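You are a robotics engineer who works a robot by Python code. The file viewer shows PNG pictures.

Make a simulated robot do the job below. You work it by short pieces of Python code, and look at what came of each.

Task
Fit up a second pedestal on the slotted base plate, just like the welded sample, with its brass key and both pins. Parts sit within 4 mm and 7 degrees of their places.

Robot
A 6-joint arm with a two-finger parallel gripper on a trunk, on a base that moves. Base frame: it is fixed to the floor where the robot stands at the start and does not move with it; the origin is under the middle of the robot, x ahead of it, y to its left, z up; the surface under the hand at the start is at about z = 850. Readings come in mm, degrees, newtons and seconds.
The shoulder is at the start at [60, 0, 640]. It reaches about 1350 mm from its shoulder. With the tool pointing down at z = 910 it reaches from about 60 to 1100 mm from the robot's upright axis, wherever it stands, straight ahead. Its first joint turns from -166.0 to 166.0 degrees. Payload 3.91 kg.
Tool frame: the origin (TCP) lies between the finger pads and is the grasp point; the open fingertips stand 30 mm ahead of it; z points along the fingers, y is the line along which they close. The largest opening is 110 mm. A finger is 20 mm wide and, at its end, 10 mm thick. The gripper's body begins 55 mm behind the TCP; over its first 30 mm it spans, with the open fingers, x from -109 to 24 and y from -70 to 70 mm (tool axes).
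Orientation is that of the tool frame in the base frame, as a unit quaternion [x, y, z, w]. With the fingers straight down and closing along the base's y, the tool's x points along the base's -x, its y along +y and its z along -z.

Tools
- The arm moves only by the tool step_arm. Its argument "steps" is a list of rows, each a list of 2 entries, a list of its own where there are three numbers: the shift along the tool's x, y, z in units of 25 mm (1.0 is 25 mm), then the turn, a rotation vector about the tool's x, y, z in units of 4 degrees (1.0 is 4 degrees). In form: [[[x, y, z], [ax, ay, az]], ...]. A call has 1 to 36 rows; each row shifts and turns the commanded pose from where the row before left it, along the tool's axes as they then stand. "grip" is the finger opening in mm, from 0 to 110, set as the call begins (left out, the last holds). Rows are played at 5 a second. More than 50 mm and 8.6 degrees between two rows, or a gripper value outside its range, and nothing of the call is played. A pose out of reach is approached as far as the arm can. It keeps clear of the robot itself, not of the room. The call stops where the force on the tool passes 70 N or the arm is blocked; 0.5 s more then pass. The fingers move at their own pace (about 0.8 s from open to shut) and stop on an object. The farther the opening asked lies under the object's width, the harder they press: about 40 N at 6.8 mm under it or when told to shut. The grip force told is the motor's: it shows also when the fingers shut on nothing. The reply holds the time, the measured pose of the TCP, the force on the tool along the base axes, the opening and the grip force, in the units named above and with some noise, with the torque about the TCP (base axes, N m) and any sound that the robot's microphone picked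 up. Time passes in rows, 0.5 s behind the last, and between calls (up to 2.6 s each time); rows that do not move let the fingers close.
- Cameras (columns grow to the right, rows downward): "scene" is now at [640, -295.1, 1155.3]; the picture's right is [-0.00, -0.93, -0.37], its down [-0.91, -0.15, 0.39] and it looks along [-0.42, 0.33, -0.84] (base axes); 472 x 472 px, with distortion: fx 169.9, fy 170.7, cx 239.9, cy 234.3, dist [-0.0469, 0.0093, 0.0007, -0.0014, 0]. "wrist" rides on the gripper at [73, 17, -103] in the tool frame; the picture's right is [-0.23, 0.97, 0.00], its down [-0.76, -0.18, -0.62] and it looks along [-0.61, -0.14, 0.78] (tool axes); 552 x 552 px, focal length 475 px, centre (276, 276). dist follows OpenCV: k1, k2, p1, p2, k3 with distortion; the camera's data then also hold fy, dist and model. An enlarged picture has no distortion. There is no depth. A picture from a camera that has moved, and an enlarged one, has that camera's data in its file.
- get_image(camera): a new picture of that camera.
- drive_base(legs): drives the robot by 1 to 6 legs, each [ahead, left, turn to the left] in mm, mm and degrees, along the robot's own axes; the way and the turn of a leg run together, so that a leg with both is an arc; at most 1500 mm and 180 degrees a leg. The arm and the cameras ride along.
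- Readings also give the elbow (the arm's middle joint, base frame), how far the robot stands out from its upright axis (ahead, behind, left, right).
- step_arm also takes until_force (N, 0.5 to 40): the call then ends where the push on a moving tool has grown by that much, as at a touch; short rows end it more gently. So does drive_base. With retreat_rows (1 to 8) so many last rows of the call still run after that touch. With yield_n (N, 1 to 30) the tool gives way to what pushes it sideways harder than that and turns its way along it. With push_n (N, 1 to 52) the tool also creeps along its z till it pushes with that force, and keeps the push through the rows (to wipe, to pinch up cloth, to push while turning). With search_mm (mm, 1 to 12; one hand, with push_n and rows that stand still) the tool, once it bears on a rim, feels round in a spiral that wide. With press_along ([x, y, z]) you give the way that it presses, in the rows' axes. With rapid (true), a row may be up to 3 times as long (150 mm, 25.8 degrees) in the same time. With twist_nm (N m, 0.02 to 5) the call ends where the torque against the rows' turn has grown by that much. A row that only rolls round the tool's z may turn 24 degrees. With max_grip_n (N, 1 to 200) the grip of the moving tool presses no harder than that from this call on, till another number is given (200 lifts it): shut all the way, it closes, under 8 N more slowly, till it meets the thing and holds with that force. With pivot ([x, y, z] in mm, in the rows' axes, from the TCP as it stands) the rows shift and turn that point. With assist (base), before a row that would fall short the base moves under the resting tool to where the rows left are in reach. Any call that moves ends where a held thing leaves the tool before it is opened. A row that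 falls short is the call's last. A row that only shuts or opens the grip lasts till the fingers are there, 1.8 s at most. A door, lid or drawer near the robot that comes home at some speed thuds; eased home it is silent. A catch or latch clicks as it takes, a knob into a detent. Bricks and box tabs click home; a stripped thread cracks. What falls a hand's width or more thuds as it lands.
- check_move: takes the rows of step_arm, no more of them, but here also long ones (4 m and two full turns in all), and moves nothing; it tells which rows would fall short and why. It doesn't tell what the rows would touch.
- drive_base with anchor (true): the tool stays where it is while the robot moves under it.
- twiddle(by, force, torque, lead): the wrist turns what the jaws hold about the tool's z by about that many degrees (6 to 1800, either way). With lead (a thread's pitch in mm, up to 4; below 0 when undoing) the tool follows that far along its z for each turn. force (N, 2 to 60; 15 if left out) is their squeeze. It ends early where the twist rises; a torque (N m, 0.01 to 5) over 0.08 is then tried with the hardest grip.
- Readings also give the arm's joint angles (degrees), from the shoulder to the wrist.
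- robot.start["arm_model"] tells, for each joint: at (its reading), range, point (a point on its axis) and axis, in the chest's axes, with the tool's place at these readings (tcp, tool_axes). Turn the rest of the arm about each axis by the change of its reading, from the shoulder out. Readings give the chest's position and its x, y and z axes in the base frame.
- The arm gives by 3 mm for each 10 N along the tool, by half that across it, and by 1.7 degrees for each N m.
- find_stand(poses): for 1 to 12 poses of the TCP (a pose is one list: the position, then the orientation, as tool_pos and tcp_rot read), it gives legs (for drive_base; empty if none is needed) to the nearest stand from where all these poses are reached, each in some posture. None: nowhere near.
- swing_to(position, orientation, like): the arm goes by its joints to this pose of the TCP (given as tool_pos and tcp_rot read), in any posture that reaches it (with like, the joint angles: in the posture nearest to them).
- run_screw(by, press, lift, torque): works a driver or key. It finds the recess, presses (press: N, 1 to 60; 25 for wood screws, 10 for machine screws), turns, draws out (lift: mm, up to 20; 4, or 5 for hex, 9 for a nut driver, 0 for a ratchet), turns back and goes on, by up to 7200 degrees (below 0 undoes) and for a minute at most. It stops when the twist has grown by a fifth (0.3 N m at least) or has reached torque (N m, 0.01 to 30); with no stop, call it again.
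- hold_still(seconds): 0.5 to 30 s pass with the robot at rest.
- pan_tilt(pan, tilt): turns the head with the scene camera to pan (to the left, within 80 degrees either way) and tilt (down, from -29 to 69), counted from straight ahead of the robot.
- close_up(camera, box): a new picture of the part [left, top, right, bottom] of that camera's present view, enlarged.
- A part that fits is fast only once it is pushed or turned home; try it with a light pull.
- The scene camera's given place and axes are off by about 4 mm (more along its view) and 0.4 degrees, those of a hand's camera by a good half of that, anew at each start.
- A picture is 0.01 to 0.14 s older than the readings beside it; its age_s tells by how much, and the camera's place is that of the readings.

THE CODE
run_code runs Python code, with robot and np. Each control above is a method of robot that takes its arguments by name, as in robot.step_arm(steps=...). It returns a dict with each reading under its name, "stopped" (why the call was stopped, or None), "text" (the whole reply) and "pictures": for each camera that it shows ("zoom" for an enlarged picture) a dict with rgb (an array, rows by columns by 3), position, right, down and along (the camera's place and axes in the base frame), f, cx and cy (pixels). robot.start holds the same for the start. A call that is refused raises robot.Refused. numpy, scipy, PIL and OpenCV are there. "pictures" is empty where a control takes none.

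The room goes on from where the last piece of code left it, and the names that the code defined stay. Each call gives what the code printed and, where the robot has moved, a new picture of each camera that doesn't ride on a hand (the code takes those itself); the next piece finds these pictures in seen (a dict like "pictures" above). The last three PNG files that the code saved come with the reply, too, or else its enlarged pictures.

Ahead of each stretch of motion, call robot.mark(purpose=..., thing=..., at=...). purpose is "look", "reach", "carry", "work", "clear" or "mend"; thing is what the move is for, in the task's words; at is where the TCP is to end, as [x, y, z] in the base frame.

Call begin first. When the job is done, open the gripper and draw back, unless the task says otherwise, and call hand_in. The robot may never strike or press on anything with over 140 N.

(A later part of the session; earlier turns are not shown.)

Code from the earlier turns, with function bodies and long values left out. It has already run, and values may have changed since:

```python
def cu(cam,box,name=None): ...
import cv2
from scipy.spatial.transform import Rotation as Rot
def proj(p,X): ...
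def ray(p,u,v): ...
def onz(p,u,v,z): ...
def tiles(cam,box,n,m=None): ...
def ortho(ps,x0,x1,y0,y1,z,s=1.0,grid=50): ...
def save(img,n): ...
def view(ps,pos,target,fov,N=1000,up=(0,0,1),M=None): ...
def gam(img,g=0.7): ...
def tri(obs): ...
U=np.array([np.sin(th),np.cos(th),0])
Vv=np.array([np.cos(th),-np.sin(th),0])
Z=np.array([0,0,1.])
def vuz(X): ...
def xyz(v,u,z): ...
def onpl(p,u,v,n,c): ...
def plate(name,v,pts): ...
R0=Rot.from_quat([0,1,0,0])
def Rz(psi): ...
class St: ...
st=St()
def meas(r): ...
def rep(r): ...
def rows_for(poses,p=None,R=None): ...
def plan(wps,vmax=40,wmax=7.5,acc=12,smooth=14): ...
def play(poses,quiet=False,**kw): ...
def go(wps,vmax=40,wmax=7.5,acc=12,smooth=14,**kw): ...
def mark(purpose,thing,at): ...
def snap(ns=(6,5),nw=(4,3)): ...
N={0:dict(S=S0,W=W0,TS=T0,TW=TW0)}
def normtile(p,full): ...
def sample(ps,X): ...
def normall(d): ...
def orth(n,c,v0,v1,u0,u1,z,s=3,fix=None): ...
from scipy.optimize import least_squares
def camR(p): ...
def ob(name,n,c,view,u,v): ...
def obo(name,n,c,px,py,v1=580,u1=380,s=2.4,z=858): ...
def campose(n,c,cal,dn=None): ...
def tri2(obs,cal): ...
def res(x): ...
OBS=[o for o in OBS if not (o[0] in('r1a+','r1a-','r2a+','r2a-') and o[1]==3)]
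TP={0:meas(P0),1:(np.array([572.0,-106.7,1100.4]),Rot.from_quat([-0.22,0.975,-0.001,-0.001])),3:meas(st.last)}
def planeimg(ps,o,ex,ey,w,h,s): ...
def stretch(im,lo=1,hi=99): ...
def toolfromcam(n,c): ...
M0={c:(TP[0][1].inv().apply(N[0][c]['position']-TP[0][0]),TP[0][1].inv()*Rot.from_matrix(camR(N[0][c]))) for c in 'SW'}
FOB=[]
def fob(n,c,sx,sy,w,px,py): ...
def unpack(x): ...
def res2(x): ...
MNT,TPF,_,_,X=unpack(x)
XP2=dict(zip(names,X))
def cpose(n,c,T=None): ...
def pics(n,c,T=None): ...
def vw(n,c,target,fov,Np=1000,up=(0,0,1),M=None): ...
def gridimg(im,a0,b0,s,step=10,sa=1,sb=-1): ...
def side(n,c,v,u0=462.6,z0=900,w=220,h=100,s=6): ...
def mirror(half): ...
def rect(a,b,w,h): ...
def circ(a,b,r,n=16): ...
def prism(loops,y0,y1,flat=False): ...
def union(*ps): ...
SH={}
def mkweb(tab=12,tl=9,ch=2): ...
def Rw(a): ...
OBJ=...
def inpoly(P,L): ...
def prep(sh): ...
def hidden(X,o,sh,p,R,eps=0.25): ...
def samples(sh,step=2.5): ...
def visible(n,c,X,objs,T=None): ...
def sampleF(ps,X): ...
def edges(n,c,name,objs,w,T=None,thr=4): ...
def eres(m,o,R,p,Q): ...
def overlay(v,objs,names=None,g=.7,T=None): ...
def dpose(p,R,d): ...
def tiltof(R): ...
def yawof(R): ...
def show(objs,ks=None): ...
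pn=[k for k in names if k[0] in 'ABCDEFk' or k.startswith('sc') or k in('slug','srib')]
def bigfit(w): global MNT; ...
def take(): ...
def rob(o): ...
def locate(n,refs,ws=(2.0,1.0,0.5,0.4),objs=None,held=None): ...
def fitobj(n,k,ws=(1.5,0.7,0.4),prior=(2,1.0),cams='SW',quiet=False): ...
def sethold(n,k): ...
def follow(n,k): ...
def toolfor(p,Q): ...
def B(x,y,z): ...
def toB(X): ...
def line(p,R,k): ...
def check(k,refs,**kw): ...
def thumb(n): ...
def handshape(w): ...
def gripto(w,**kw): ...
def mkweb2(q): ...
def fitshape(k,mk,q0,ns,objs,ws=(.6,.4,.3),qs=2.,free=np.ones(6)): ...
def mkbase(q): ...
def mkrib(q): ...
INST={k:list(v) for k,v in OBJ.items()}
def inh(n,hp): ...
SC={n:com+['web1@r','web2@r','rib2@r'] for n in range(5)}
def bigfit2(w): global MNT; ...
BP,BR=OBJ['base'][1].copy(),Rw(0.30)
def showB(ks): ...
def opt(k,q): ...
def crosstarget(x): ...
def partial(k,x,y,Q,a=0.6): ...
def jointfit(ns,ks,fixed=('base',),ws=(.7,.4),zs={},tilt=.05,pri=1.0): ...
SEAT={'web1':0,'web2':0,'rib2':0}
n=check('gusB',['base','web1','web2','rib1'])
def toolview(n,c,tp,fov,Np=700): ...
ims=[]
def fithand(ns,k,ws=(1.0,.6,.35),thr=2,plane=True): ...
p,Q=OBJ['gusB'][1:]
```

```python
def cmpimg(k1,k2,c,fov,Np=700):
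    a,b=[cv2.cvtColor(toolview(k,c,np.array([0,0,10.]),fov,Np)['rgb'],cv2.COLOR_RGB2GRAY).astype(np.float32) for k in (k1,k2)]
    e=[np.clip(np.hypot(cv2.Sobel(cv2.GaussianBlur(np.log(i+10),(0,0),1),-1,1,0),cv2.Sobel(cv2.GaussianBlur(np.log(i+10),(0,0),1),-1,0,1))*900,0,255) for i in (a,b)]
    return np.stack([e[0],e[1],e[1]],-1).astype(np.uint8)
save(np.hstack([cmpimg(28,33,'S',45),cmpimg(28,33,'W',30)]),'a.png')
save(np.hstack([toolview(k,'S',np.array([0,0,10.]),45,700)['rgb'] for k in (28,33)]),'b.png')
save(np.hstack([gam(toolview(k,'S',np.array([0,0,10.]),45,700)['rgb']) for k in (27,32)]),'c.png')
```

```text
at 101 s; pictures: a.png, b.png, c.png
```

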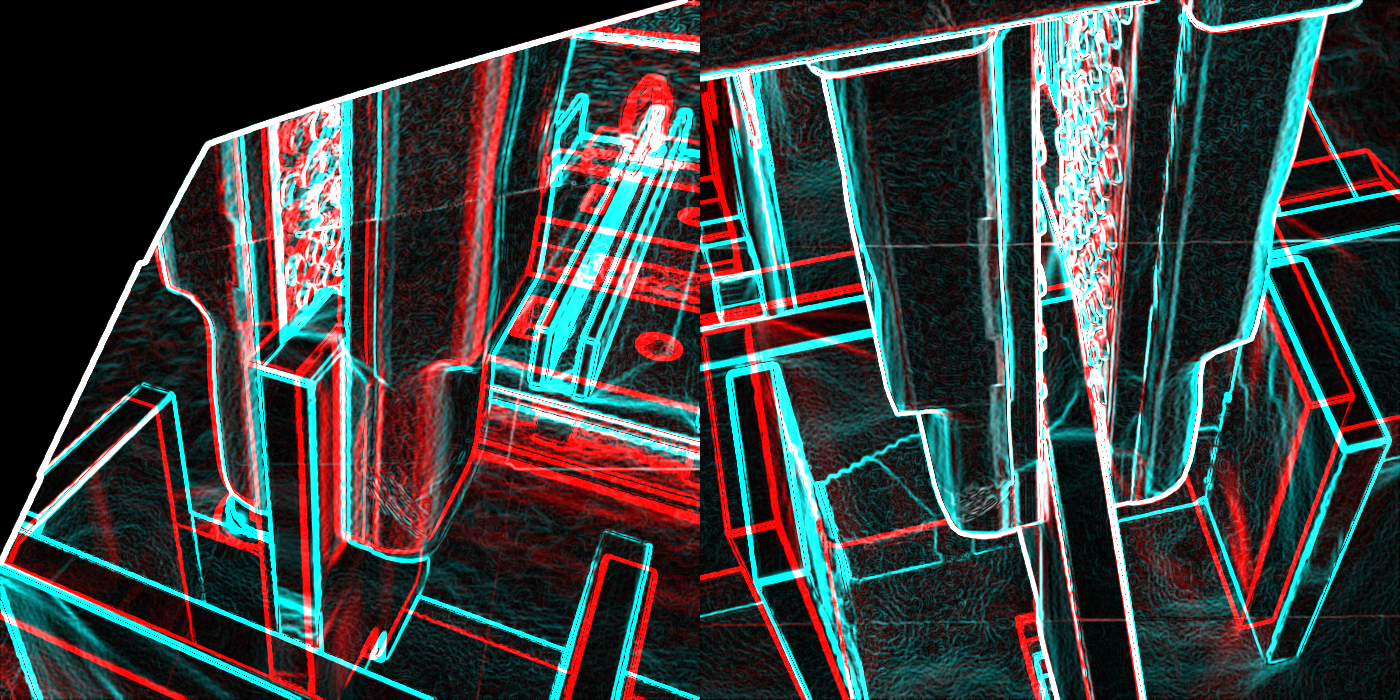

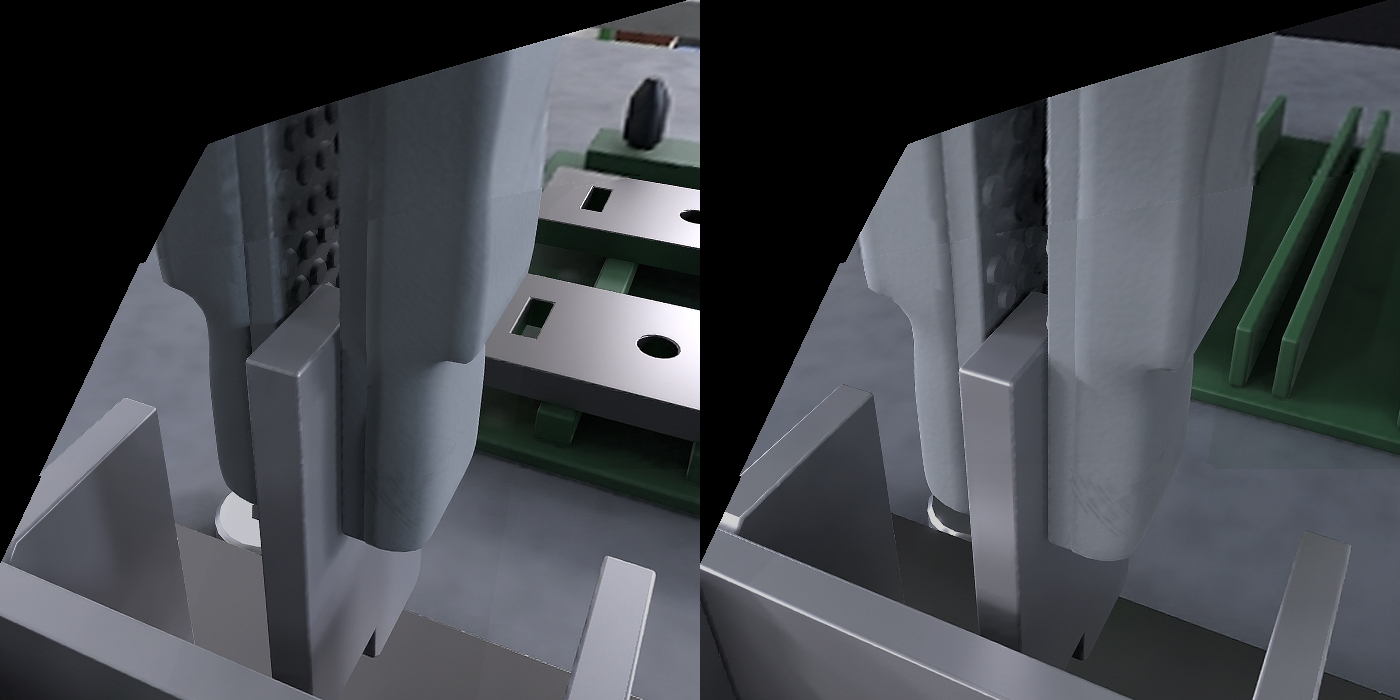

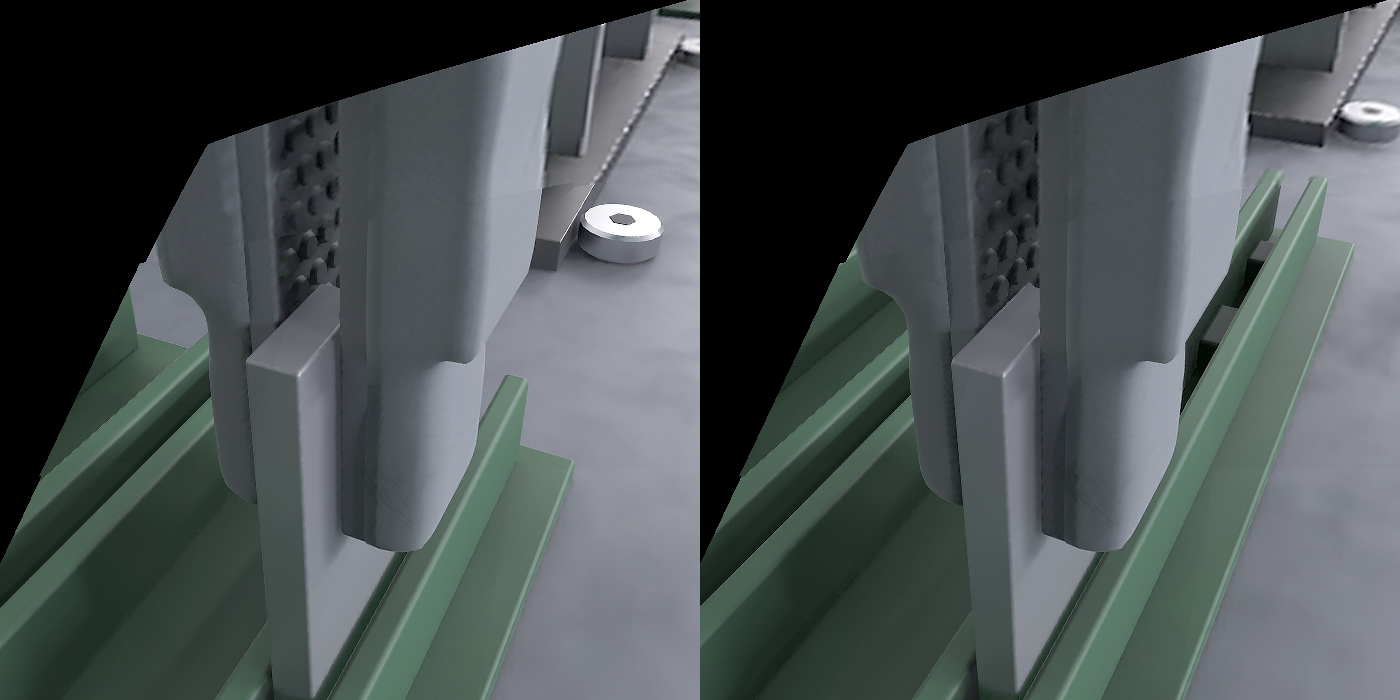

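```python
MNTN={}
def mnt(n,c): 
    ks=[k for k in MNTN if k<=n]
    return MNTN[max(ks)][c] if ks else MNT[c]
def cpose(n,c,T=None,M=None):
    p,R=T or TPF[n]; m=M or mnt(n,c); return p+R.apply(m[0]),(R*m[1]).as_matrix()
def fitmount(n,c,ks,ws=(2,1.2,.7,.4),sp=1.0,sr=1.0):
    MNTN.setdefault(n,{a:mnt(n,a) for a in 'SW'}); m0=mnt(n-1,c)
    for w in ws:
        Ms={k:edges(n,c,k,OBJ,w,thr=2) for k in ks}; Ms={a:v for a,v in Ms.items() if v is not None}
        def f(x):
            M=dpose(*MNTN[n][c],x); cp=cpose(n,c,None,M)
            return np.concatenate([rob(eres(m,*cp,*OBJ[k][1:])/np.hypot(m[:,9],w*.2)) for k,m in Ms.items()]+[(M[0]-m0[0])/sp,(M[1]*m0[1].inv()).as_rotvec(degrees=True)/sr])
        s=least_squares(f,np.zeros(6)); MNTN[n][c]=dpose(*MNTN[n][c],s.x)
    M=MNTN[n][c]; e=np.concatenate([eres(m,*cpose(n,c),*OBJ[k][1:]) for k,m in Ms.items()])
    print('mount change',c,M[0]-m0[0],(M[1]*m0[1].inv()).as_rotvec(degrees=True),{k:len(m) for k,m in Ms.items()},'med %.2f'%np.median(abs(e)))
def locate(n,refs,ws=(2.0,1.0,0.5,0.4),objs=None,held=None,cams='SW'):
    for w in ws:
        O=dict(objs or OBJ)
        if held: O[held]=[O[held][0],TPF[n][0]+TPF[n][1].apply(st.hp),TPF[n][1]*st.hR]
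        Ms={(c,k):edges(n,c,k,O,w) for c in cams for k in refs}; Ms={k:v for k,v in Ms.items() if v is not None}
        def f(x):
            T=dpose(*TPF[n],x); cp={c:cpose(n,c,T) for c in 'SW'}
            return np.concatenate([rob(eres(m,*cp[c],*O[k][1:])/np.hypot(m[:,9],w*.2)) for (c,k),m in Ms.items()]+[(T[0]-TP[n][0])/.9,(T[1]*TP[n][1].inv()).as_rotvec(degrees=True)/.08])
        s=least_squares(f,np.zeros(6)); TPF[n]=dpose(*TPF[n],s.x)
    e={c:np.concatenate([eres(m,*cpose(n,c),*O[k][1:]) for (cc,k),m in Ms.items() if cc==c]+[[0]]) for c in cams}
    if n==max(N): st.p,st.R=TPF[n]
    p,R=TPF[n]
    print('loc',n,vuz(p),'yaw %.2f'%(R*R0.inv()).as_euler('zyx',degrees=True)[0],'lean',np.degrees(vuz(R.apply([0,0,1.]))[:2]),'vis-read',vuz(p-TP[n][0]),vuz((R*TP[n][1].inv()).as_rotvec(degrees=True)),{c:(len(v),round(float(np.median(abs(v))),2)) for c,v in e.items()})
locate(33,['base','web1','web2','rib1'],held='gusB',cams='W'); follow(33,'gusB')
fitmount(33,'S',['base','web1','web2','rib1','gusB','lug','rib2'])
save(overlay(vw(n,'S',opt('gusB',[0,0,30]),90,1200),OBJ,['gusB','base','rib1','web1','web2','lug']),'s.png')
save(np.hstack([cmpimg(28,33,'S',45)]),'a.png')
```

```text
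loc 33 [395.16 223.74 961.97] yaw -109.14 lean [0.02 0.05] vis-read [ 0.74 -0.56 -1.03] [ 0.05 -0.02 -0.02] {'W': (324, 0.06)}
mount change S [ 0.52 -1.24  0.13] [ 0.01 -0.01 -0.04] {'base': 38, 'web1': 89, 'web2': 38, 'rib1': 75, 'gusB': 30, 'lug': 79, 'rib2': 9} med 0.09
at 101 s; pictures: s.png, a.png
```

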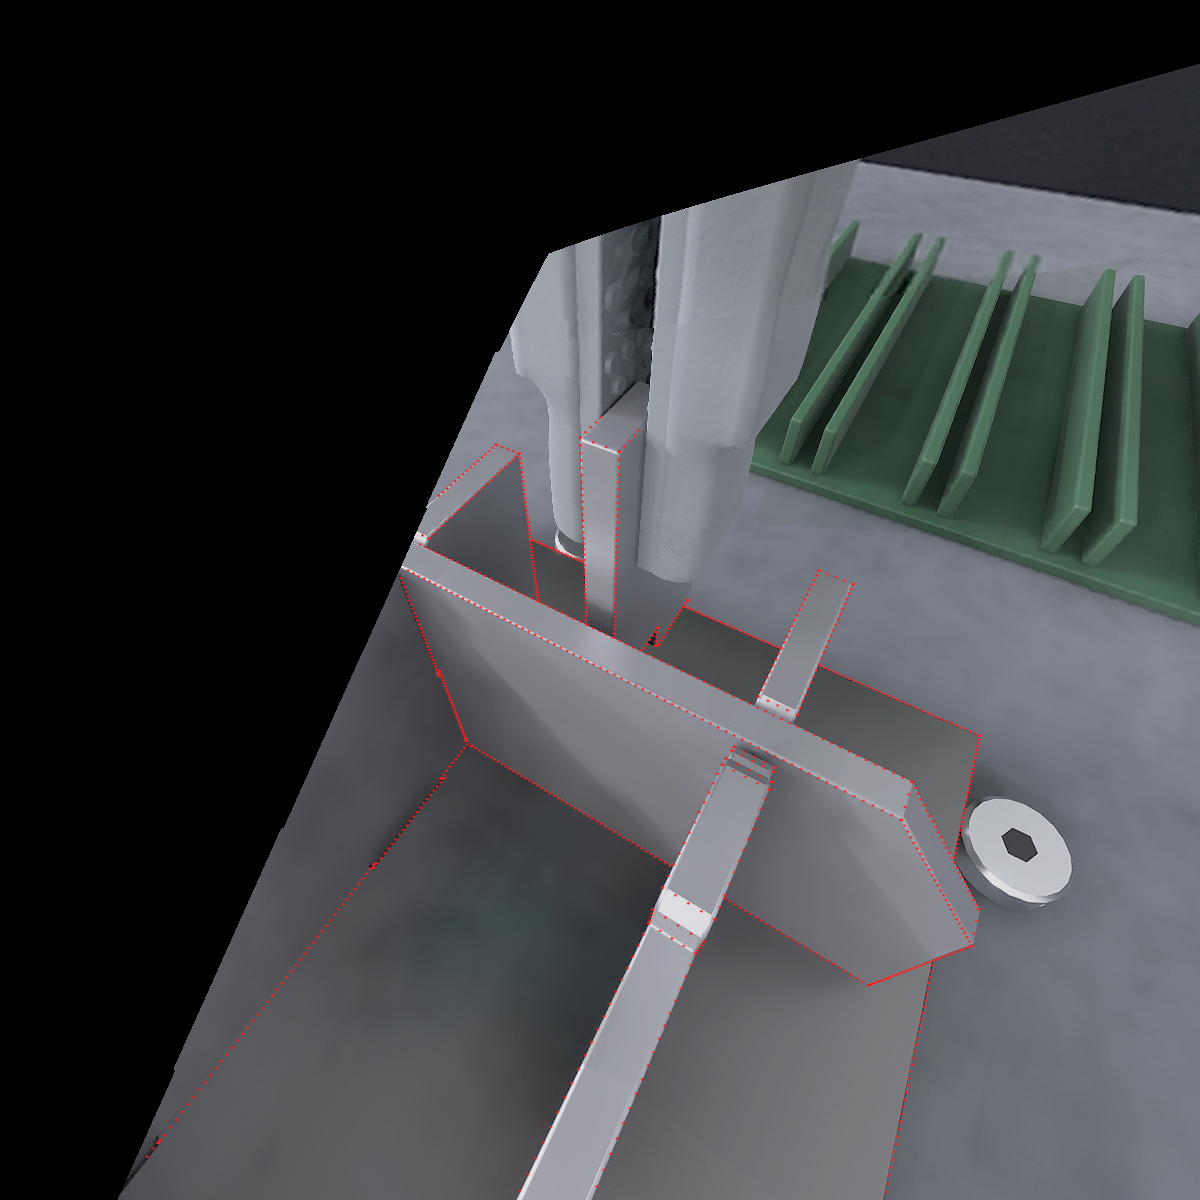

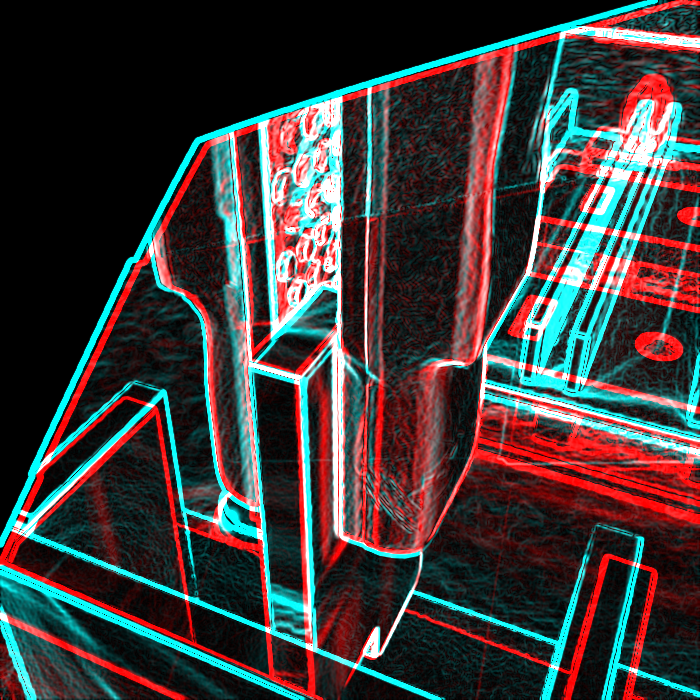

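```python
showB(['gusB'])
p,R=toolfor(B(71.2,-0.2,13.5),BR)
path=plan([(p,R)],vmax=10,acc=4)
r=play(path+path[-1:],until_force=6)
def check2(k,refs,extra=()):
    n=take(); MNTN[n]=dict(MNT)
    if k: follow(n,k)
    locate(n,refs,held=k,cams='W')
    if k: follow(n,k)
    MNTN[n-.5]=dict(MNT)
    m0=MNT['S']
    for w in (1.5,.8,.4):
        Ms={a:edges(n,'S',a,OBJ,w,thr=2) for a in list(refs)+list(extra)+([k] if k else [])}; Ms={a:v for a,v in Ms.items() if v is not None}
        def f(x):
            cp=cpose(n,'S',None,(m0[0]+x,m0[1])); return np.concatenate([rob(eres(m,*cp,*OBJ[a][1:])/np.hypot(m[:,9],w*.2)) for a,m in Ms.items()]+[x/1.])
        s=least_squares(f,MNTN[n]['S'][0]-m0[0]); MNTN[n]['S']=(m0[0]+s.x,m0[1])
    print('   wide camera offset',s.x)
    if np.linalg.norm(s.x)<.7: MNTN[n]=dict(MNT)
    locate(n,refs,held=k,ws=(.6,.4))
    if k: follow(n,k); showB([k])
    return n
n=check2('gusB',['base','web1','web2','rib1']); thumb(n)
save(cmpimg(28,n,'S',45),'a.png')
```

```text
gusB in base frame [75.83 -1.41 38.34] yaw -0.30 pitch 0.17 lean -0.03
t 103.0 pos [445.7  80.4 936.8] vuz [394.86 221.81 936.8 ] cmd-meas [-0.94 -2.51  0.27] yaw -108.55 lean v,u [ 0.08 -0.48] F(vuz) [-0.82 -0.07 -0.6 ] M [-0.    0.01  0.02] w 5.6 gf 40.4 stopped None
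   | joints allow a turn about the tool's z of: [50.0, -290.0]
snap 25.3 s; spread S [0. 0. 0.] W [0. 0. 0.]
loc 34 [394.84 220.75 936.38] yaw -108.61 lean [ 0.02 -0.46] vis-read [-0.01 -1.06 -0.42] [ 0.02  0.06 -0.05] {'W': (263, 0.08)}
   wide camera offset [ 0.25 -1.26 -0.14]
loc 34 [394.88 220.79 936.38] yaw -108.65 lean [-0.   -0.48] vis-read [ 0.03 -1.03 -0.42] [-0.01  0.08 -0.1 ] {'S': (182, 0.07), 'W': (265, 0.07)}
  gusB in base frame [72.27 -1.23 12.91] yaw 0.19 pitch -0.37 lean -0.00
at 103 s; pictures: scene, w.png, a.png
```

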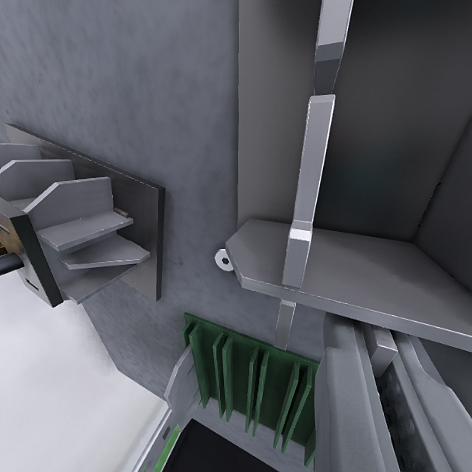

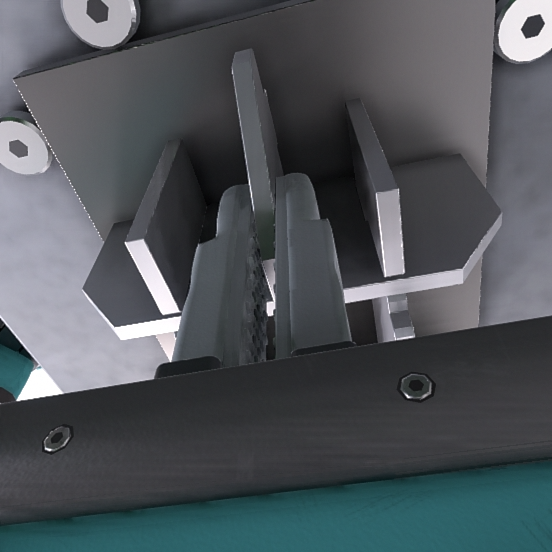

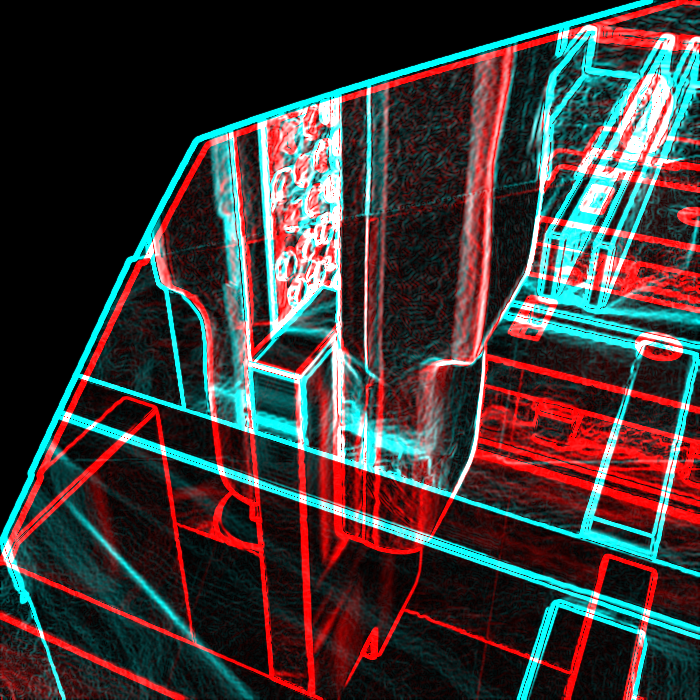

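```python
MNTN.clear(); DW=0.2*U-0.63*Vv
MNT['S']=(MNT['S'][0]-Rz(60).inv().apply(DW),MNT['S'][1])
def cpose(n,c,T=None,M=None,d=None):
    p,R=T or TPF[n]; m=M or MNT[c]; return p+R.apply(m[0])+((DW if d is None else d) if c=='S' else 0),(R*m[1]).as_matrix()
follow(33,'gusB')
for k in ('web1','web2','rib2','rib1'): INST[k+'@33']=list(OBJ[k])
INST['gusB@33']=list(OBJ['gusB']); follow(34,'gusB')
SC[33]=['base','rack','screws','lug','gusB@33']+[k+'@33' for k in ('web1','web2','rib1','rib2')]
def bigfit3(w):
    global MNT,DW
    ks=[k for k in INST if k not in('rack','screws','rib2@33')]; ns=list(SC)
    Ms={(n,c,k):edges(n,c,k,{a:INST[a] for a in SC[n]},w) for n in ns for c in 'SW' for k in SC[n] if k in ks}; Ms={k:v for k,v in Ms.items() if v is not None}
    PO=[o for o in OBS if o[0] in pn]; o1=16; o2=o1+6*len(ns); o3=o2+6*len(ks); o4=o3+3*len(pn)
    def un(x):
        M={c:dpose(*MNT[c],x[6*i:6*i+6]) for i,c in enumerate('SW')}
        T={n:dpose(*TPF[n],x[o1+6*i:o1+6*i+6]) for i,n in enumerate(ns)}
        O={k:dpose(*INST[k][1:],x[o2+6*i:o2+6*i+6]) for i,k in enumerate(ks)}
        X={k:XP2[k]+x[o3+3*i:][:3] for i,k in enumerate(pn)}
        return M,T,O,X,DW+np.r_[x[14:16],0]
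    def f(x):
        M,T,O,X,dw=un(x); fa,fd=9.7+x[12],.7+x[13]
        cp={(n,c):cpose(n,c,T[n],M[c],dw) for n in ns for c in 'SW'}
        out=[rob(eres(m,*cp[n,c],*O[k])/np.hypot(m[:,9],w*.2)) for (n,c,k),m in Ms.items()]
        for k,n,c,d in PO:
            o,R=cp[n,c]; e=R.T@(X[k]-o); out.append((e/np.linalg.norm(e)-d)/0.001)
        for c,sx,sy,ww,d in FOB:
            n=0 if ww>50 else 3; o,R=cp[n,c]
            e=R.T@(T[n][0]+T[n][1].apply([sx*fa,sy*(ww/2+fd),29.7])-o); out.append((e/np.linalg.norm(e)-d)/0.002)
        for c in 'SW': out+=[(M[c][0]-M0[c][0])/3,(M[c][1]*M0[c][1].inv()).as_rotvec(degrees=True)/.35]
        for n in ns: out+=[(T[n][0]-TP[n][0])/.6,(T[n][1]*TP[n][1].inv()).as_rotvec(degrees=True)/.07]
        for k in ks:
            if k not in('web1@6','web1@7','web2@11','rib2','gusB@33'): out.append(np.array(tiltof(O[k][1]))/[.02,.02 if k=='base' else .3])
        out+=[[x[12]/.5,x[13]/.5],(O['base'][0]-BP)/.01,(O['base'][1]*BR.inv()).as_rotvec(degrees=True)/.005]
        return np.concatenate(out)
    s=least_squares(f,np.zeros(o4),max_nfev=8)
    M,T,O,X,DW=un(s.x); MNT=M; TPF.update(T); XP2.update(X)
    for k in ks: INST[k][1:]=O[k]
    print('n',sum(len(m) for m in Ms.values()),s.x[:14],vuz(DW),{n:round(float(np.median(np.abs(np.concatenate([eres(m,*cpose(a[0],a[1]),*INST[a[2]][1:]) for a,m in Ms.items() if a[0]==n])))),3) for n in ns})
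for w in (.6,.4): bigfit3(w)
for k in ('web1','web2','rib1'): OBJ[k]=list(INST[k+'@33'])
OBJ['lug']=list(INST['lug']); OBJ['base']=list(INST['base'])
fithand([32,33,34],'gusB',ws=(.6,.35))
def check2(k,refs):
    n=take()
    locate(n,refs,held=k)
    if k: follow(n,k); showB([k])
    return n
locate(34,['base','web1','web2','rib1'],held='gusB'); follow(34,'gusB'); showB(['gusB','web1','web2','rib1']); print('tab',toB(opt('gusB',[30.5,0,-9])))
```

```text
n 10601 [ 0.09 -0.01  0.12 -0.01 -0.01  0.03 -0.22  0.    0.05 -0.01  0.05  0.01  0.04 -0.  ] [-0.65  0.39  0.  ] {0: 0.147, 1: 0.102, 2: 0.067, 3: 0.07, 4: 0.06, 6: 0.054, 7: 0.063, 9: 0.07, 11: 0.054, 14: 0.044, 16: 0.077, 33: 0.055}
n 10609 [ 0.02 -0.   -0.    0.   -0.    0.    0.   -0.02  0.01 -0.   -0.   -0.    0.04  0.  ] [-0.65  0.41  0.  ] {0: 0.133, 1: 0.097, 2: 0.065, 3: 0.065, 4: 0.054, 6: 0.052, 7: 0.062, 9: 0.066, 11: 0.049, 14: 0.04, 16: 0.065, 33: 0.053}
in hand [-16.56  -0.17  64.97] [180.    -0.17  -0.08] {(32, 'S'): 25, (32, 'W'): 20, (33, 'S'): 29, (33, 'W'): 39, (34, 'S'): 7, (34, 'W'): 39} sd [0.2  0.07 0.28 0.07 0.41 0.09]
loc 34 [394.79 220.75 936.69] yaw -108.61 lean [ 0.02 -0.52] vis-read [-0.06 -1.07 -0.11] [-0.04  0.06 -0.06] {'S': (192, 0.06), 'W': (266, 0.07)}
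  gusB in base frame [71.85 -1.14 12.42] yaw 0.27 pitch -0.68 lean -0.02
  web1 in base frame [ -0.25 -34.53   0.48] yaw 0.00 pitch -0.00 lean 0.02
  web2 in base frame [ 0.   35.76  0.25] yaw -0.08 pitch -0.00 lean 0.09
  rib1 in base frame [66.19  0.87  0.33] yaw -90.25 pitch -0.00 lean 0.04
tab [102.24  -1.     3.06]
at 103 s; pictures: none, as the robot has not moved
```

```python
def toolpt(q,X,Q): return toolfor(np.asarray(X)-Q.apply(q),Q)   # object point q goes to X
TAB=[30.5,0,-9]
Q_=Rot.from_rotvec((BR*OBJ['gusB'][2].inv()).as_rotvec()*.6)*OBJ['gusB'][2]
p,R=toolpt(TAB,B(100.7,0,1.3),Q_)
r=play(line(p,R,2)+[(p,R)],until_force=5)
n=check2('gusB',['base','web1','web2','rib1']); print('tab',toB(opt('gusB',TAB))); thumb(n)
```

```text
t 103.9 pos [443.5  77.1 934.3] vuz [393.86 217.98 934.3 ] cmd-meas [-0.08  0.7   0.53] yaw -108.64 lean v,u [-0.16 -0.03] F(vuz) [ 0.92 -0.21 -0.3 ] M [-0.03 -0.02  0.03] w 5.6 gf 40.1 stopped None
   | joints allow a turn about the tool's z of: [50.0, -290.0]
snap 50.4 s; spread S [0. 0. 0.] W [0. 0. 0.]
loc 35 [393.64 218.14 934.66] yaw -108.60 lean [-0.06 -0.07] vis-read [-0.22  0.17  0.36] [-0.04 -0.1   0.04] {'S': (187, 0.06), 'W': (269, 0.07)}
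  gusB in base frame [69.76  0.11 10.26] yaw 0.28 pitch -0.23 lean 0.06
tab [100.22   0.27   1.13]
at 104 s; pictures: scene, w.png
```

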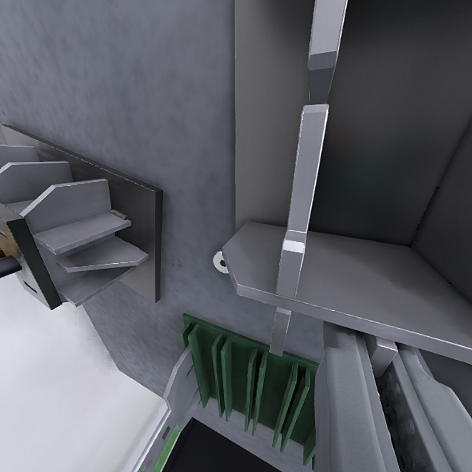

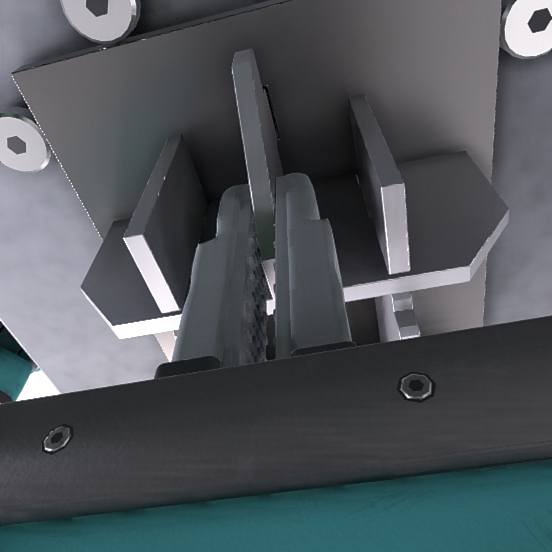

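```python
Q_=OBJ['gusB'][2]
r=play([toolpt(TAB,B(100.35,0.15,z),Q_) for z in (0,-1.5,-3.5,-5.5,-7.5,-9,-10.3)],until_force=7)
n=check2('gusB',['base','web1','web2','rib1']); print('tab',toB(opt('gusB',TAB))); thumb(n); N[n]['keep']=True
def top(n,c,v0,u0,z,w,h,s): return gridimg(gam(planeimg(pics(n,c),xyz(v0,u0,z),-U,-Vv,w,h,s)),u0,v0,s,20,-1,-1)
save(np.vstack([np.hstack([top(0,'S',355,-180,874,250,170,2.8),top(1,'S',355,-180,874,250,170,2.8)]),np.hstack([top(28,'S',355,-180,874,250,170,2.8),top(2,'S',355,-180,874,250,170,2.8)])]),'a.png')
```

```text
t 105.6 pos [443.3  78.2 924.6] vuz [393.31 218.95 924.6 ] cmd-meas [ 0.45 -0.68 -1.38] yaw -108.64 lean v,u [-0.16 -0.03] F(vuz) [ 1.03 -1.44 -1.1 ] M [-0.04 -0.06 -0.01] w 5.6 gf 39.7 stopped None
   | joints allow a turn about the tool's z of: [50.0, -290.0]
snap 32.0 s; spread S [0. 0. 0.] W [0. 0. 0.]
loc 36 [393.42 218.1  923.99] yaw -108.63 lean [-0.07 -0.1 ] vis-read [ 0.11 -0.85 -0.61] [-0.07 -0.09  0.02] {'S': (177, 0.06), 'W': (248, 0.08)}
  gusB in base frame [69.68  0.35 -0.4 ] yaw 0.25 pitch -0.26 lean 0.07
tab [100.14   0.49  -9.54]
at 106 s; pictures: scene, w.png, a.png
```

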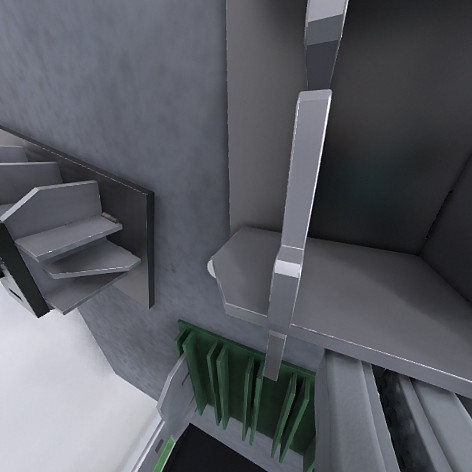

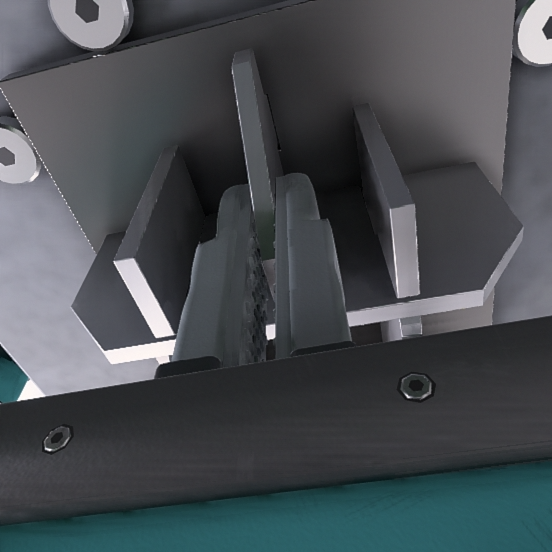

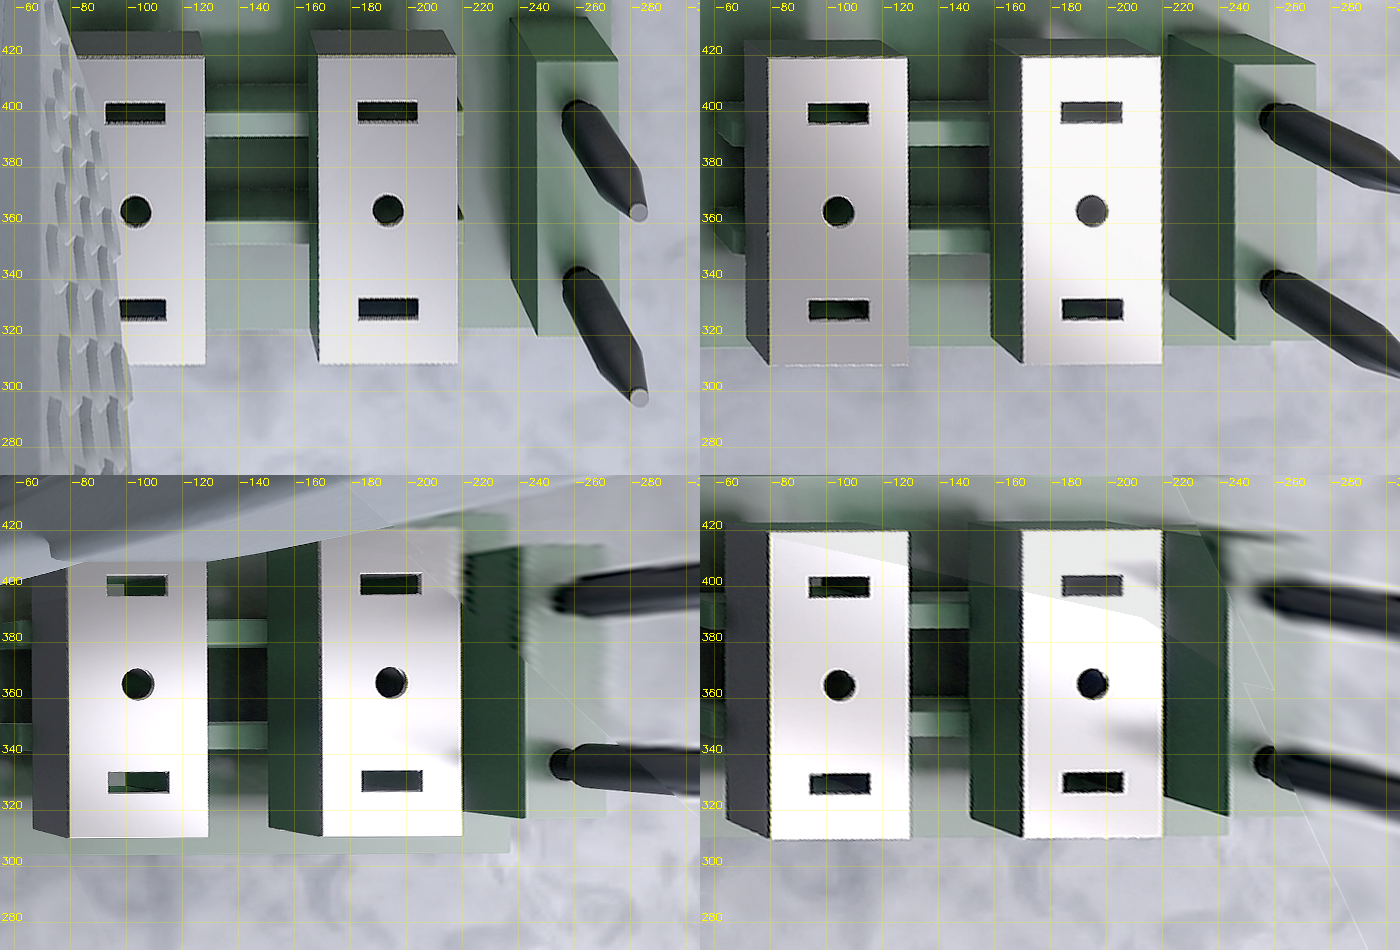

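```python
SEAT['gusB']=0
def mkcap(q):
    W,L,t,sl,sw,r=q
    return prism([rect(0,0,W,L),rect(0,35,sl,sw),rect(0,-35,sl,sw),circ(0,0,r,12)],0,t,True)
SH['cap']=mkcap([50,110,10,21.2,7.1,5.6])
OBJ['cap1']=['cap',xyz(364.7,-103,864.6),BR]; OBJ['cap2']=['cap',xyz(365,-193,864.6),BR]
locate(28,['base','web1','web2','rib2'],objs={k:v for k,v in OBJ.items() if k not in('gusA','gusB')})
O={k:OBJ[k] for k in('cap1','cap2')}
q,OBJ['cap1']=fitshape('cap1',mkcap,[50,110,10,21.2,7.1,5.6],[0,1,2,6,7,28],O,ws=(1,.6,.4))
q,OBJ['cap2']=fitshape('cap2',mkcap,q,[0,1,2,6,7,28],O,ws=(1,.6,.4))
SH['cap']=mkcap([50,110,10,21.2,7.1,5.6])
def mkkey(q):
    hl,hh,L,h,w,tl,tu,td=q   # origin: head's front face, bottom; +x toward the tip
    return prism([[(-hl,0),(L-tl,0),(L,td),(L,h-tu),(L-tl,h),(0,h),(0,hh),(-hl,hh)]],-w/2,w/2)
KQ=[24,26,36,10,12,6,3,3]; SH['key']=mkkey(KQ)
d=XP2['sc2']-XP2['sc1']; d[2]=0; d/=np.linalg.norm(d); e=np.cross(Z,d)
SR=Rot.from_matrix(np.stack([d,e,Z],1)); SP=XP2['sc1']+135*d+85*e; SP[2]=859.45
def sub(sh,p,a=0):
    Q=Rot.from_euler('z',a,degrees=True); f=lambda A:(Q.apply(A.reshape(-1,3))+p).reshape(A.shape)
    return dict(E=f(SH[sh]['E']),F=[[f(L) for L in F] for F in SH[sh]['F']])
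SH['sample']=union(sub('base',[0,0,0]),sub('web',[0,35,0]),sub('web',[0,-35,0]),sub('rib',[66,0,0],90),sub('rib',[-66,0,0],90),sub('lug',[0,0,0],90),sub('gus',[69.5,0,0]),sub('gus',[-69.5,0,0],180),sub('cap',[46,0,70]),sub('cap',[-46,0,70]))
OBJ['sample']=['sample',SP,SR]
fitobj([0,1,2,33],'sample',ws=(1.5,.8,.5))
SP,SR=OBJ['sample'][1:]
OBJ['skey']=['key',SP+SR.apply([-3,0,80.3]),SR]
q,OBJ['skey']=fitshape('skey',mkkey,KQ,[0,1,2,33],OBJ,ws=(1.2,.7,.4)); print(SR.inv().apply(OBJ['skey'][1]-SP))
save(overlay(vw(0,'S',SP+[0,0,70],45,1200),OBJ,['sample','skey']),'a.png')
save(overlay(vw(33,'S',SP+[0,0,50],60,1100),OBJ,['sample','skey']),'b.png')
save(overlay(vw(0,'S',SP+[0,0,95],20,1200,M=800),OBJ,['skey']),'c.png')
```

```text
loc 28 [394.29  33.57 960.71] yaw 70.88 lean [-0.05 -0.13] vis-read [ 0.43 -1.65  0.11] [-0.03 -0.01  0.01] {'S': (234, 0.09), 'W': (313, 0.12)}
  cap1 [ 365.16 -103.68  864.74] yaw 0.34 pitch -0.10 lean -0.14
q [ 49.16 109.41   9.91  21.61   7.58   5.85] sd [0.07 0.09 0.1  0.17 0.09 0.12 0.21 0.15 0.08 0.29 0.1  0.09] n 678
  cap2 [ 365.76 -193.24  864.95] yaw 0.25 pitch 0.07 lean -0.10
q [ 49.5  109.43  10.    21.48   7.6    5.86] sd [0.08 0.08 0.12 0.19 0.11 0.12 0.19 0.18 0.11 0.33 0.14 0.13] n 534
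sample [713.74 226.37 859.79] yaw -105.19 pitch -0.01 lean -0.05
       n {(0, 'S'): 817, (1, 'S'): 466, (1, 'W'): 733, (2, 'S'): 217, (2, 'W'): 377, (33, 'S'): 633} med 0.12 sd [0.03 0.03 0.03 0.02 0.02 0.01]
  skey [710.29 227.22 940.46] yaw -105.88 pitch -0.03 lean 0.55
q [23.72 25.61 35.9   9.43 11.8   4.63  3.63  3.16] sd [0.35 0.22 0.19 0.48 0.5  0.5  0.37 0.22 0.45 0.29 0.21 0.53 0.96 0.99] n 122
[-3.57 -0.14 80.67]
at 106 s; pictures: a.png, b.png, c.png
```

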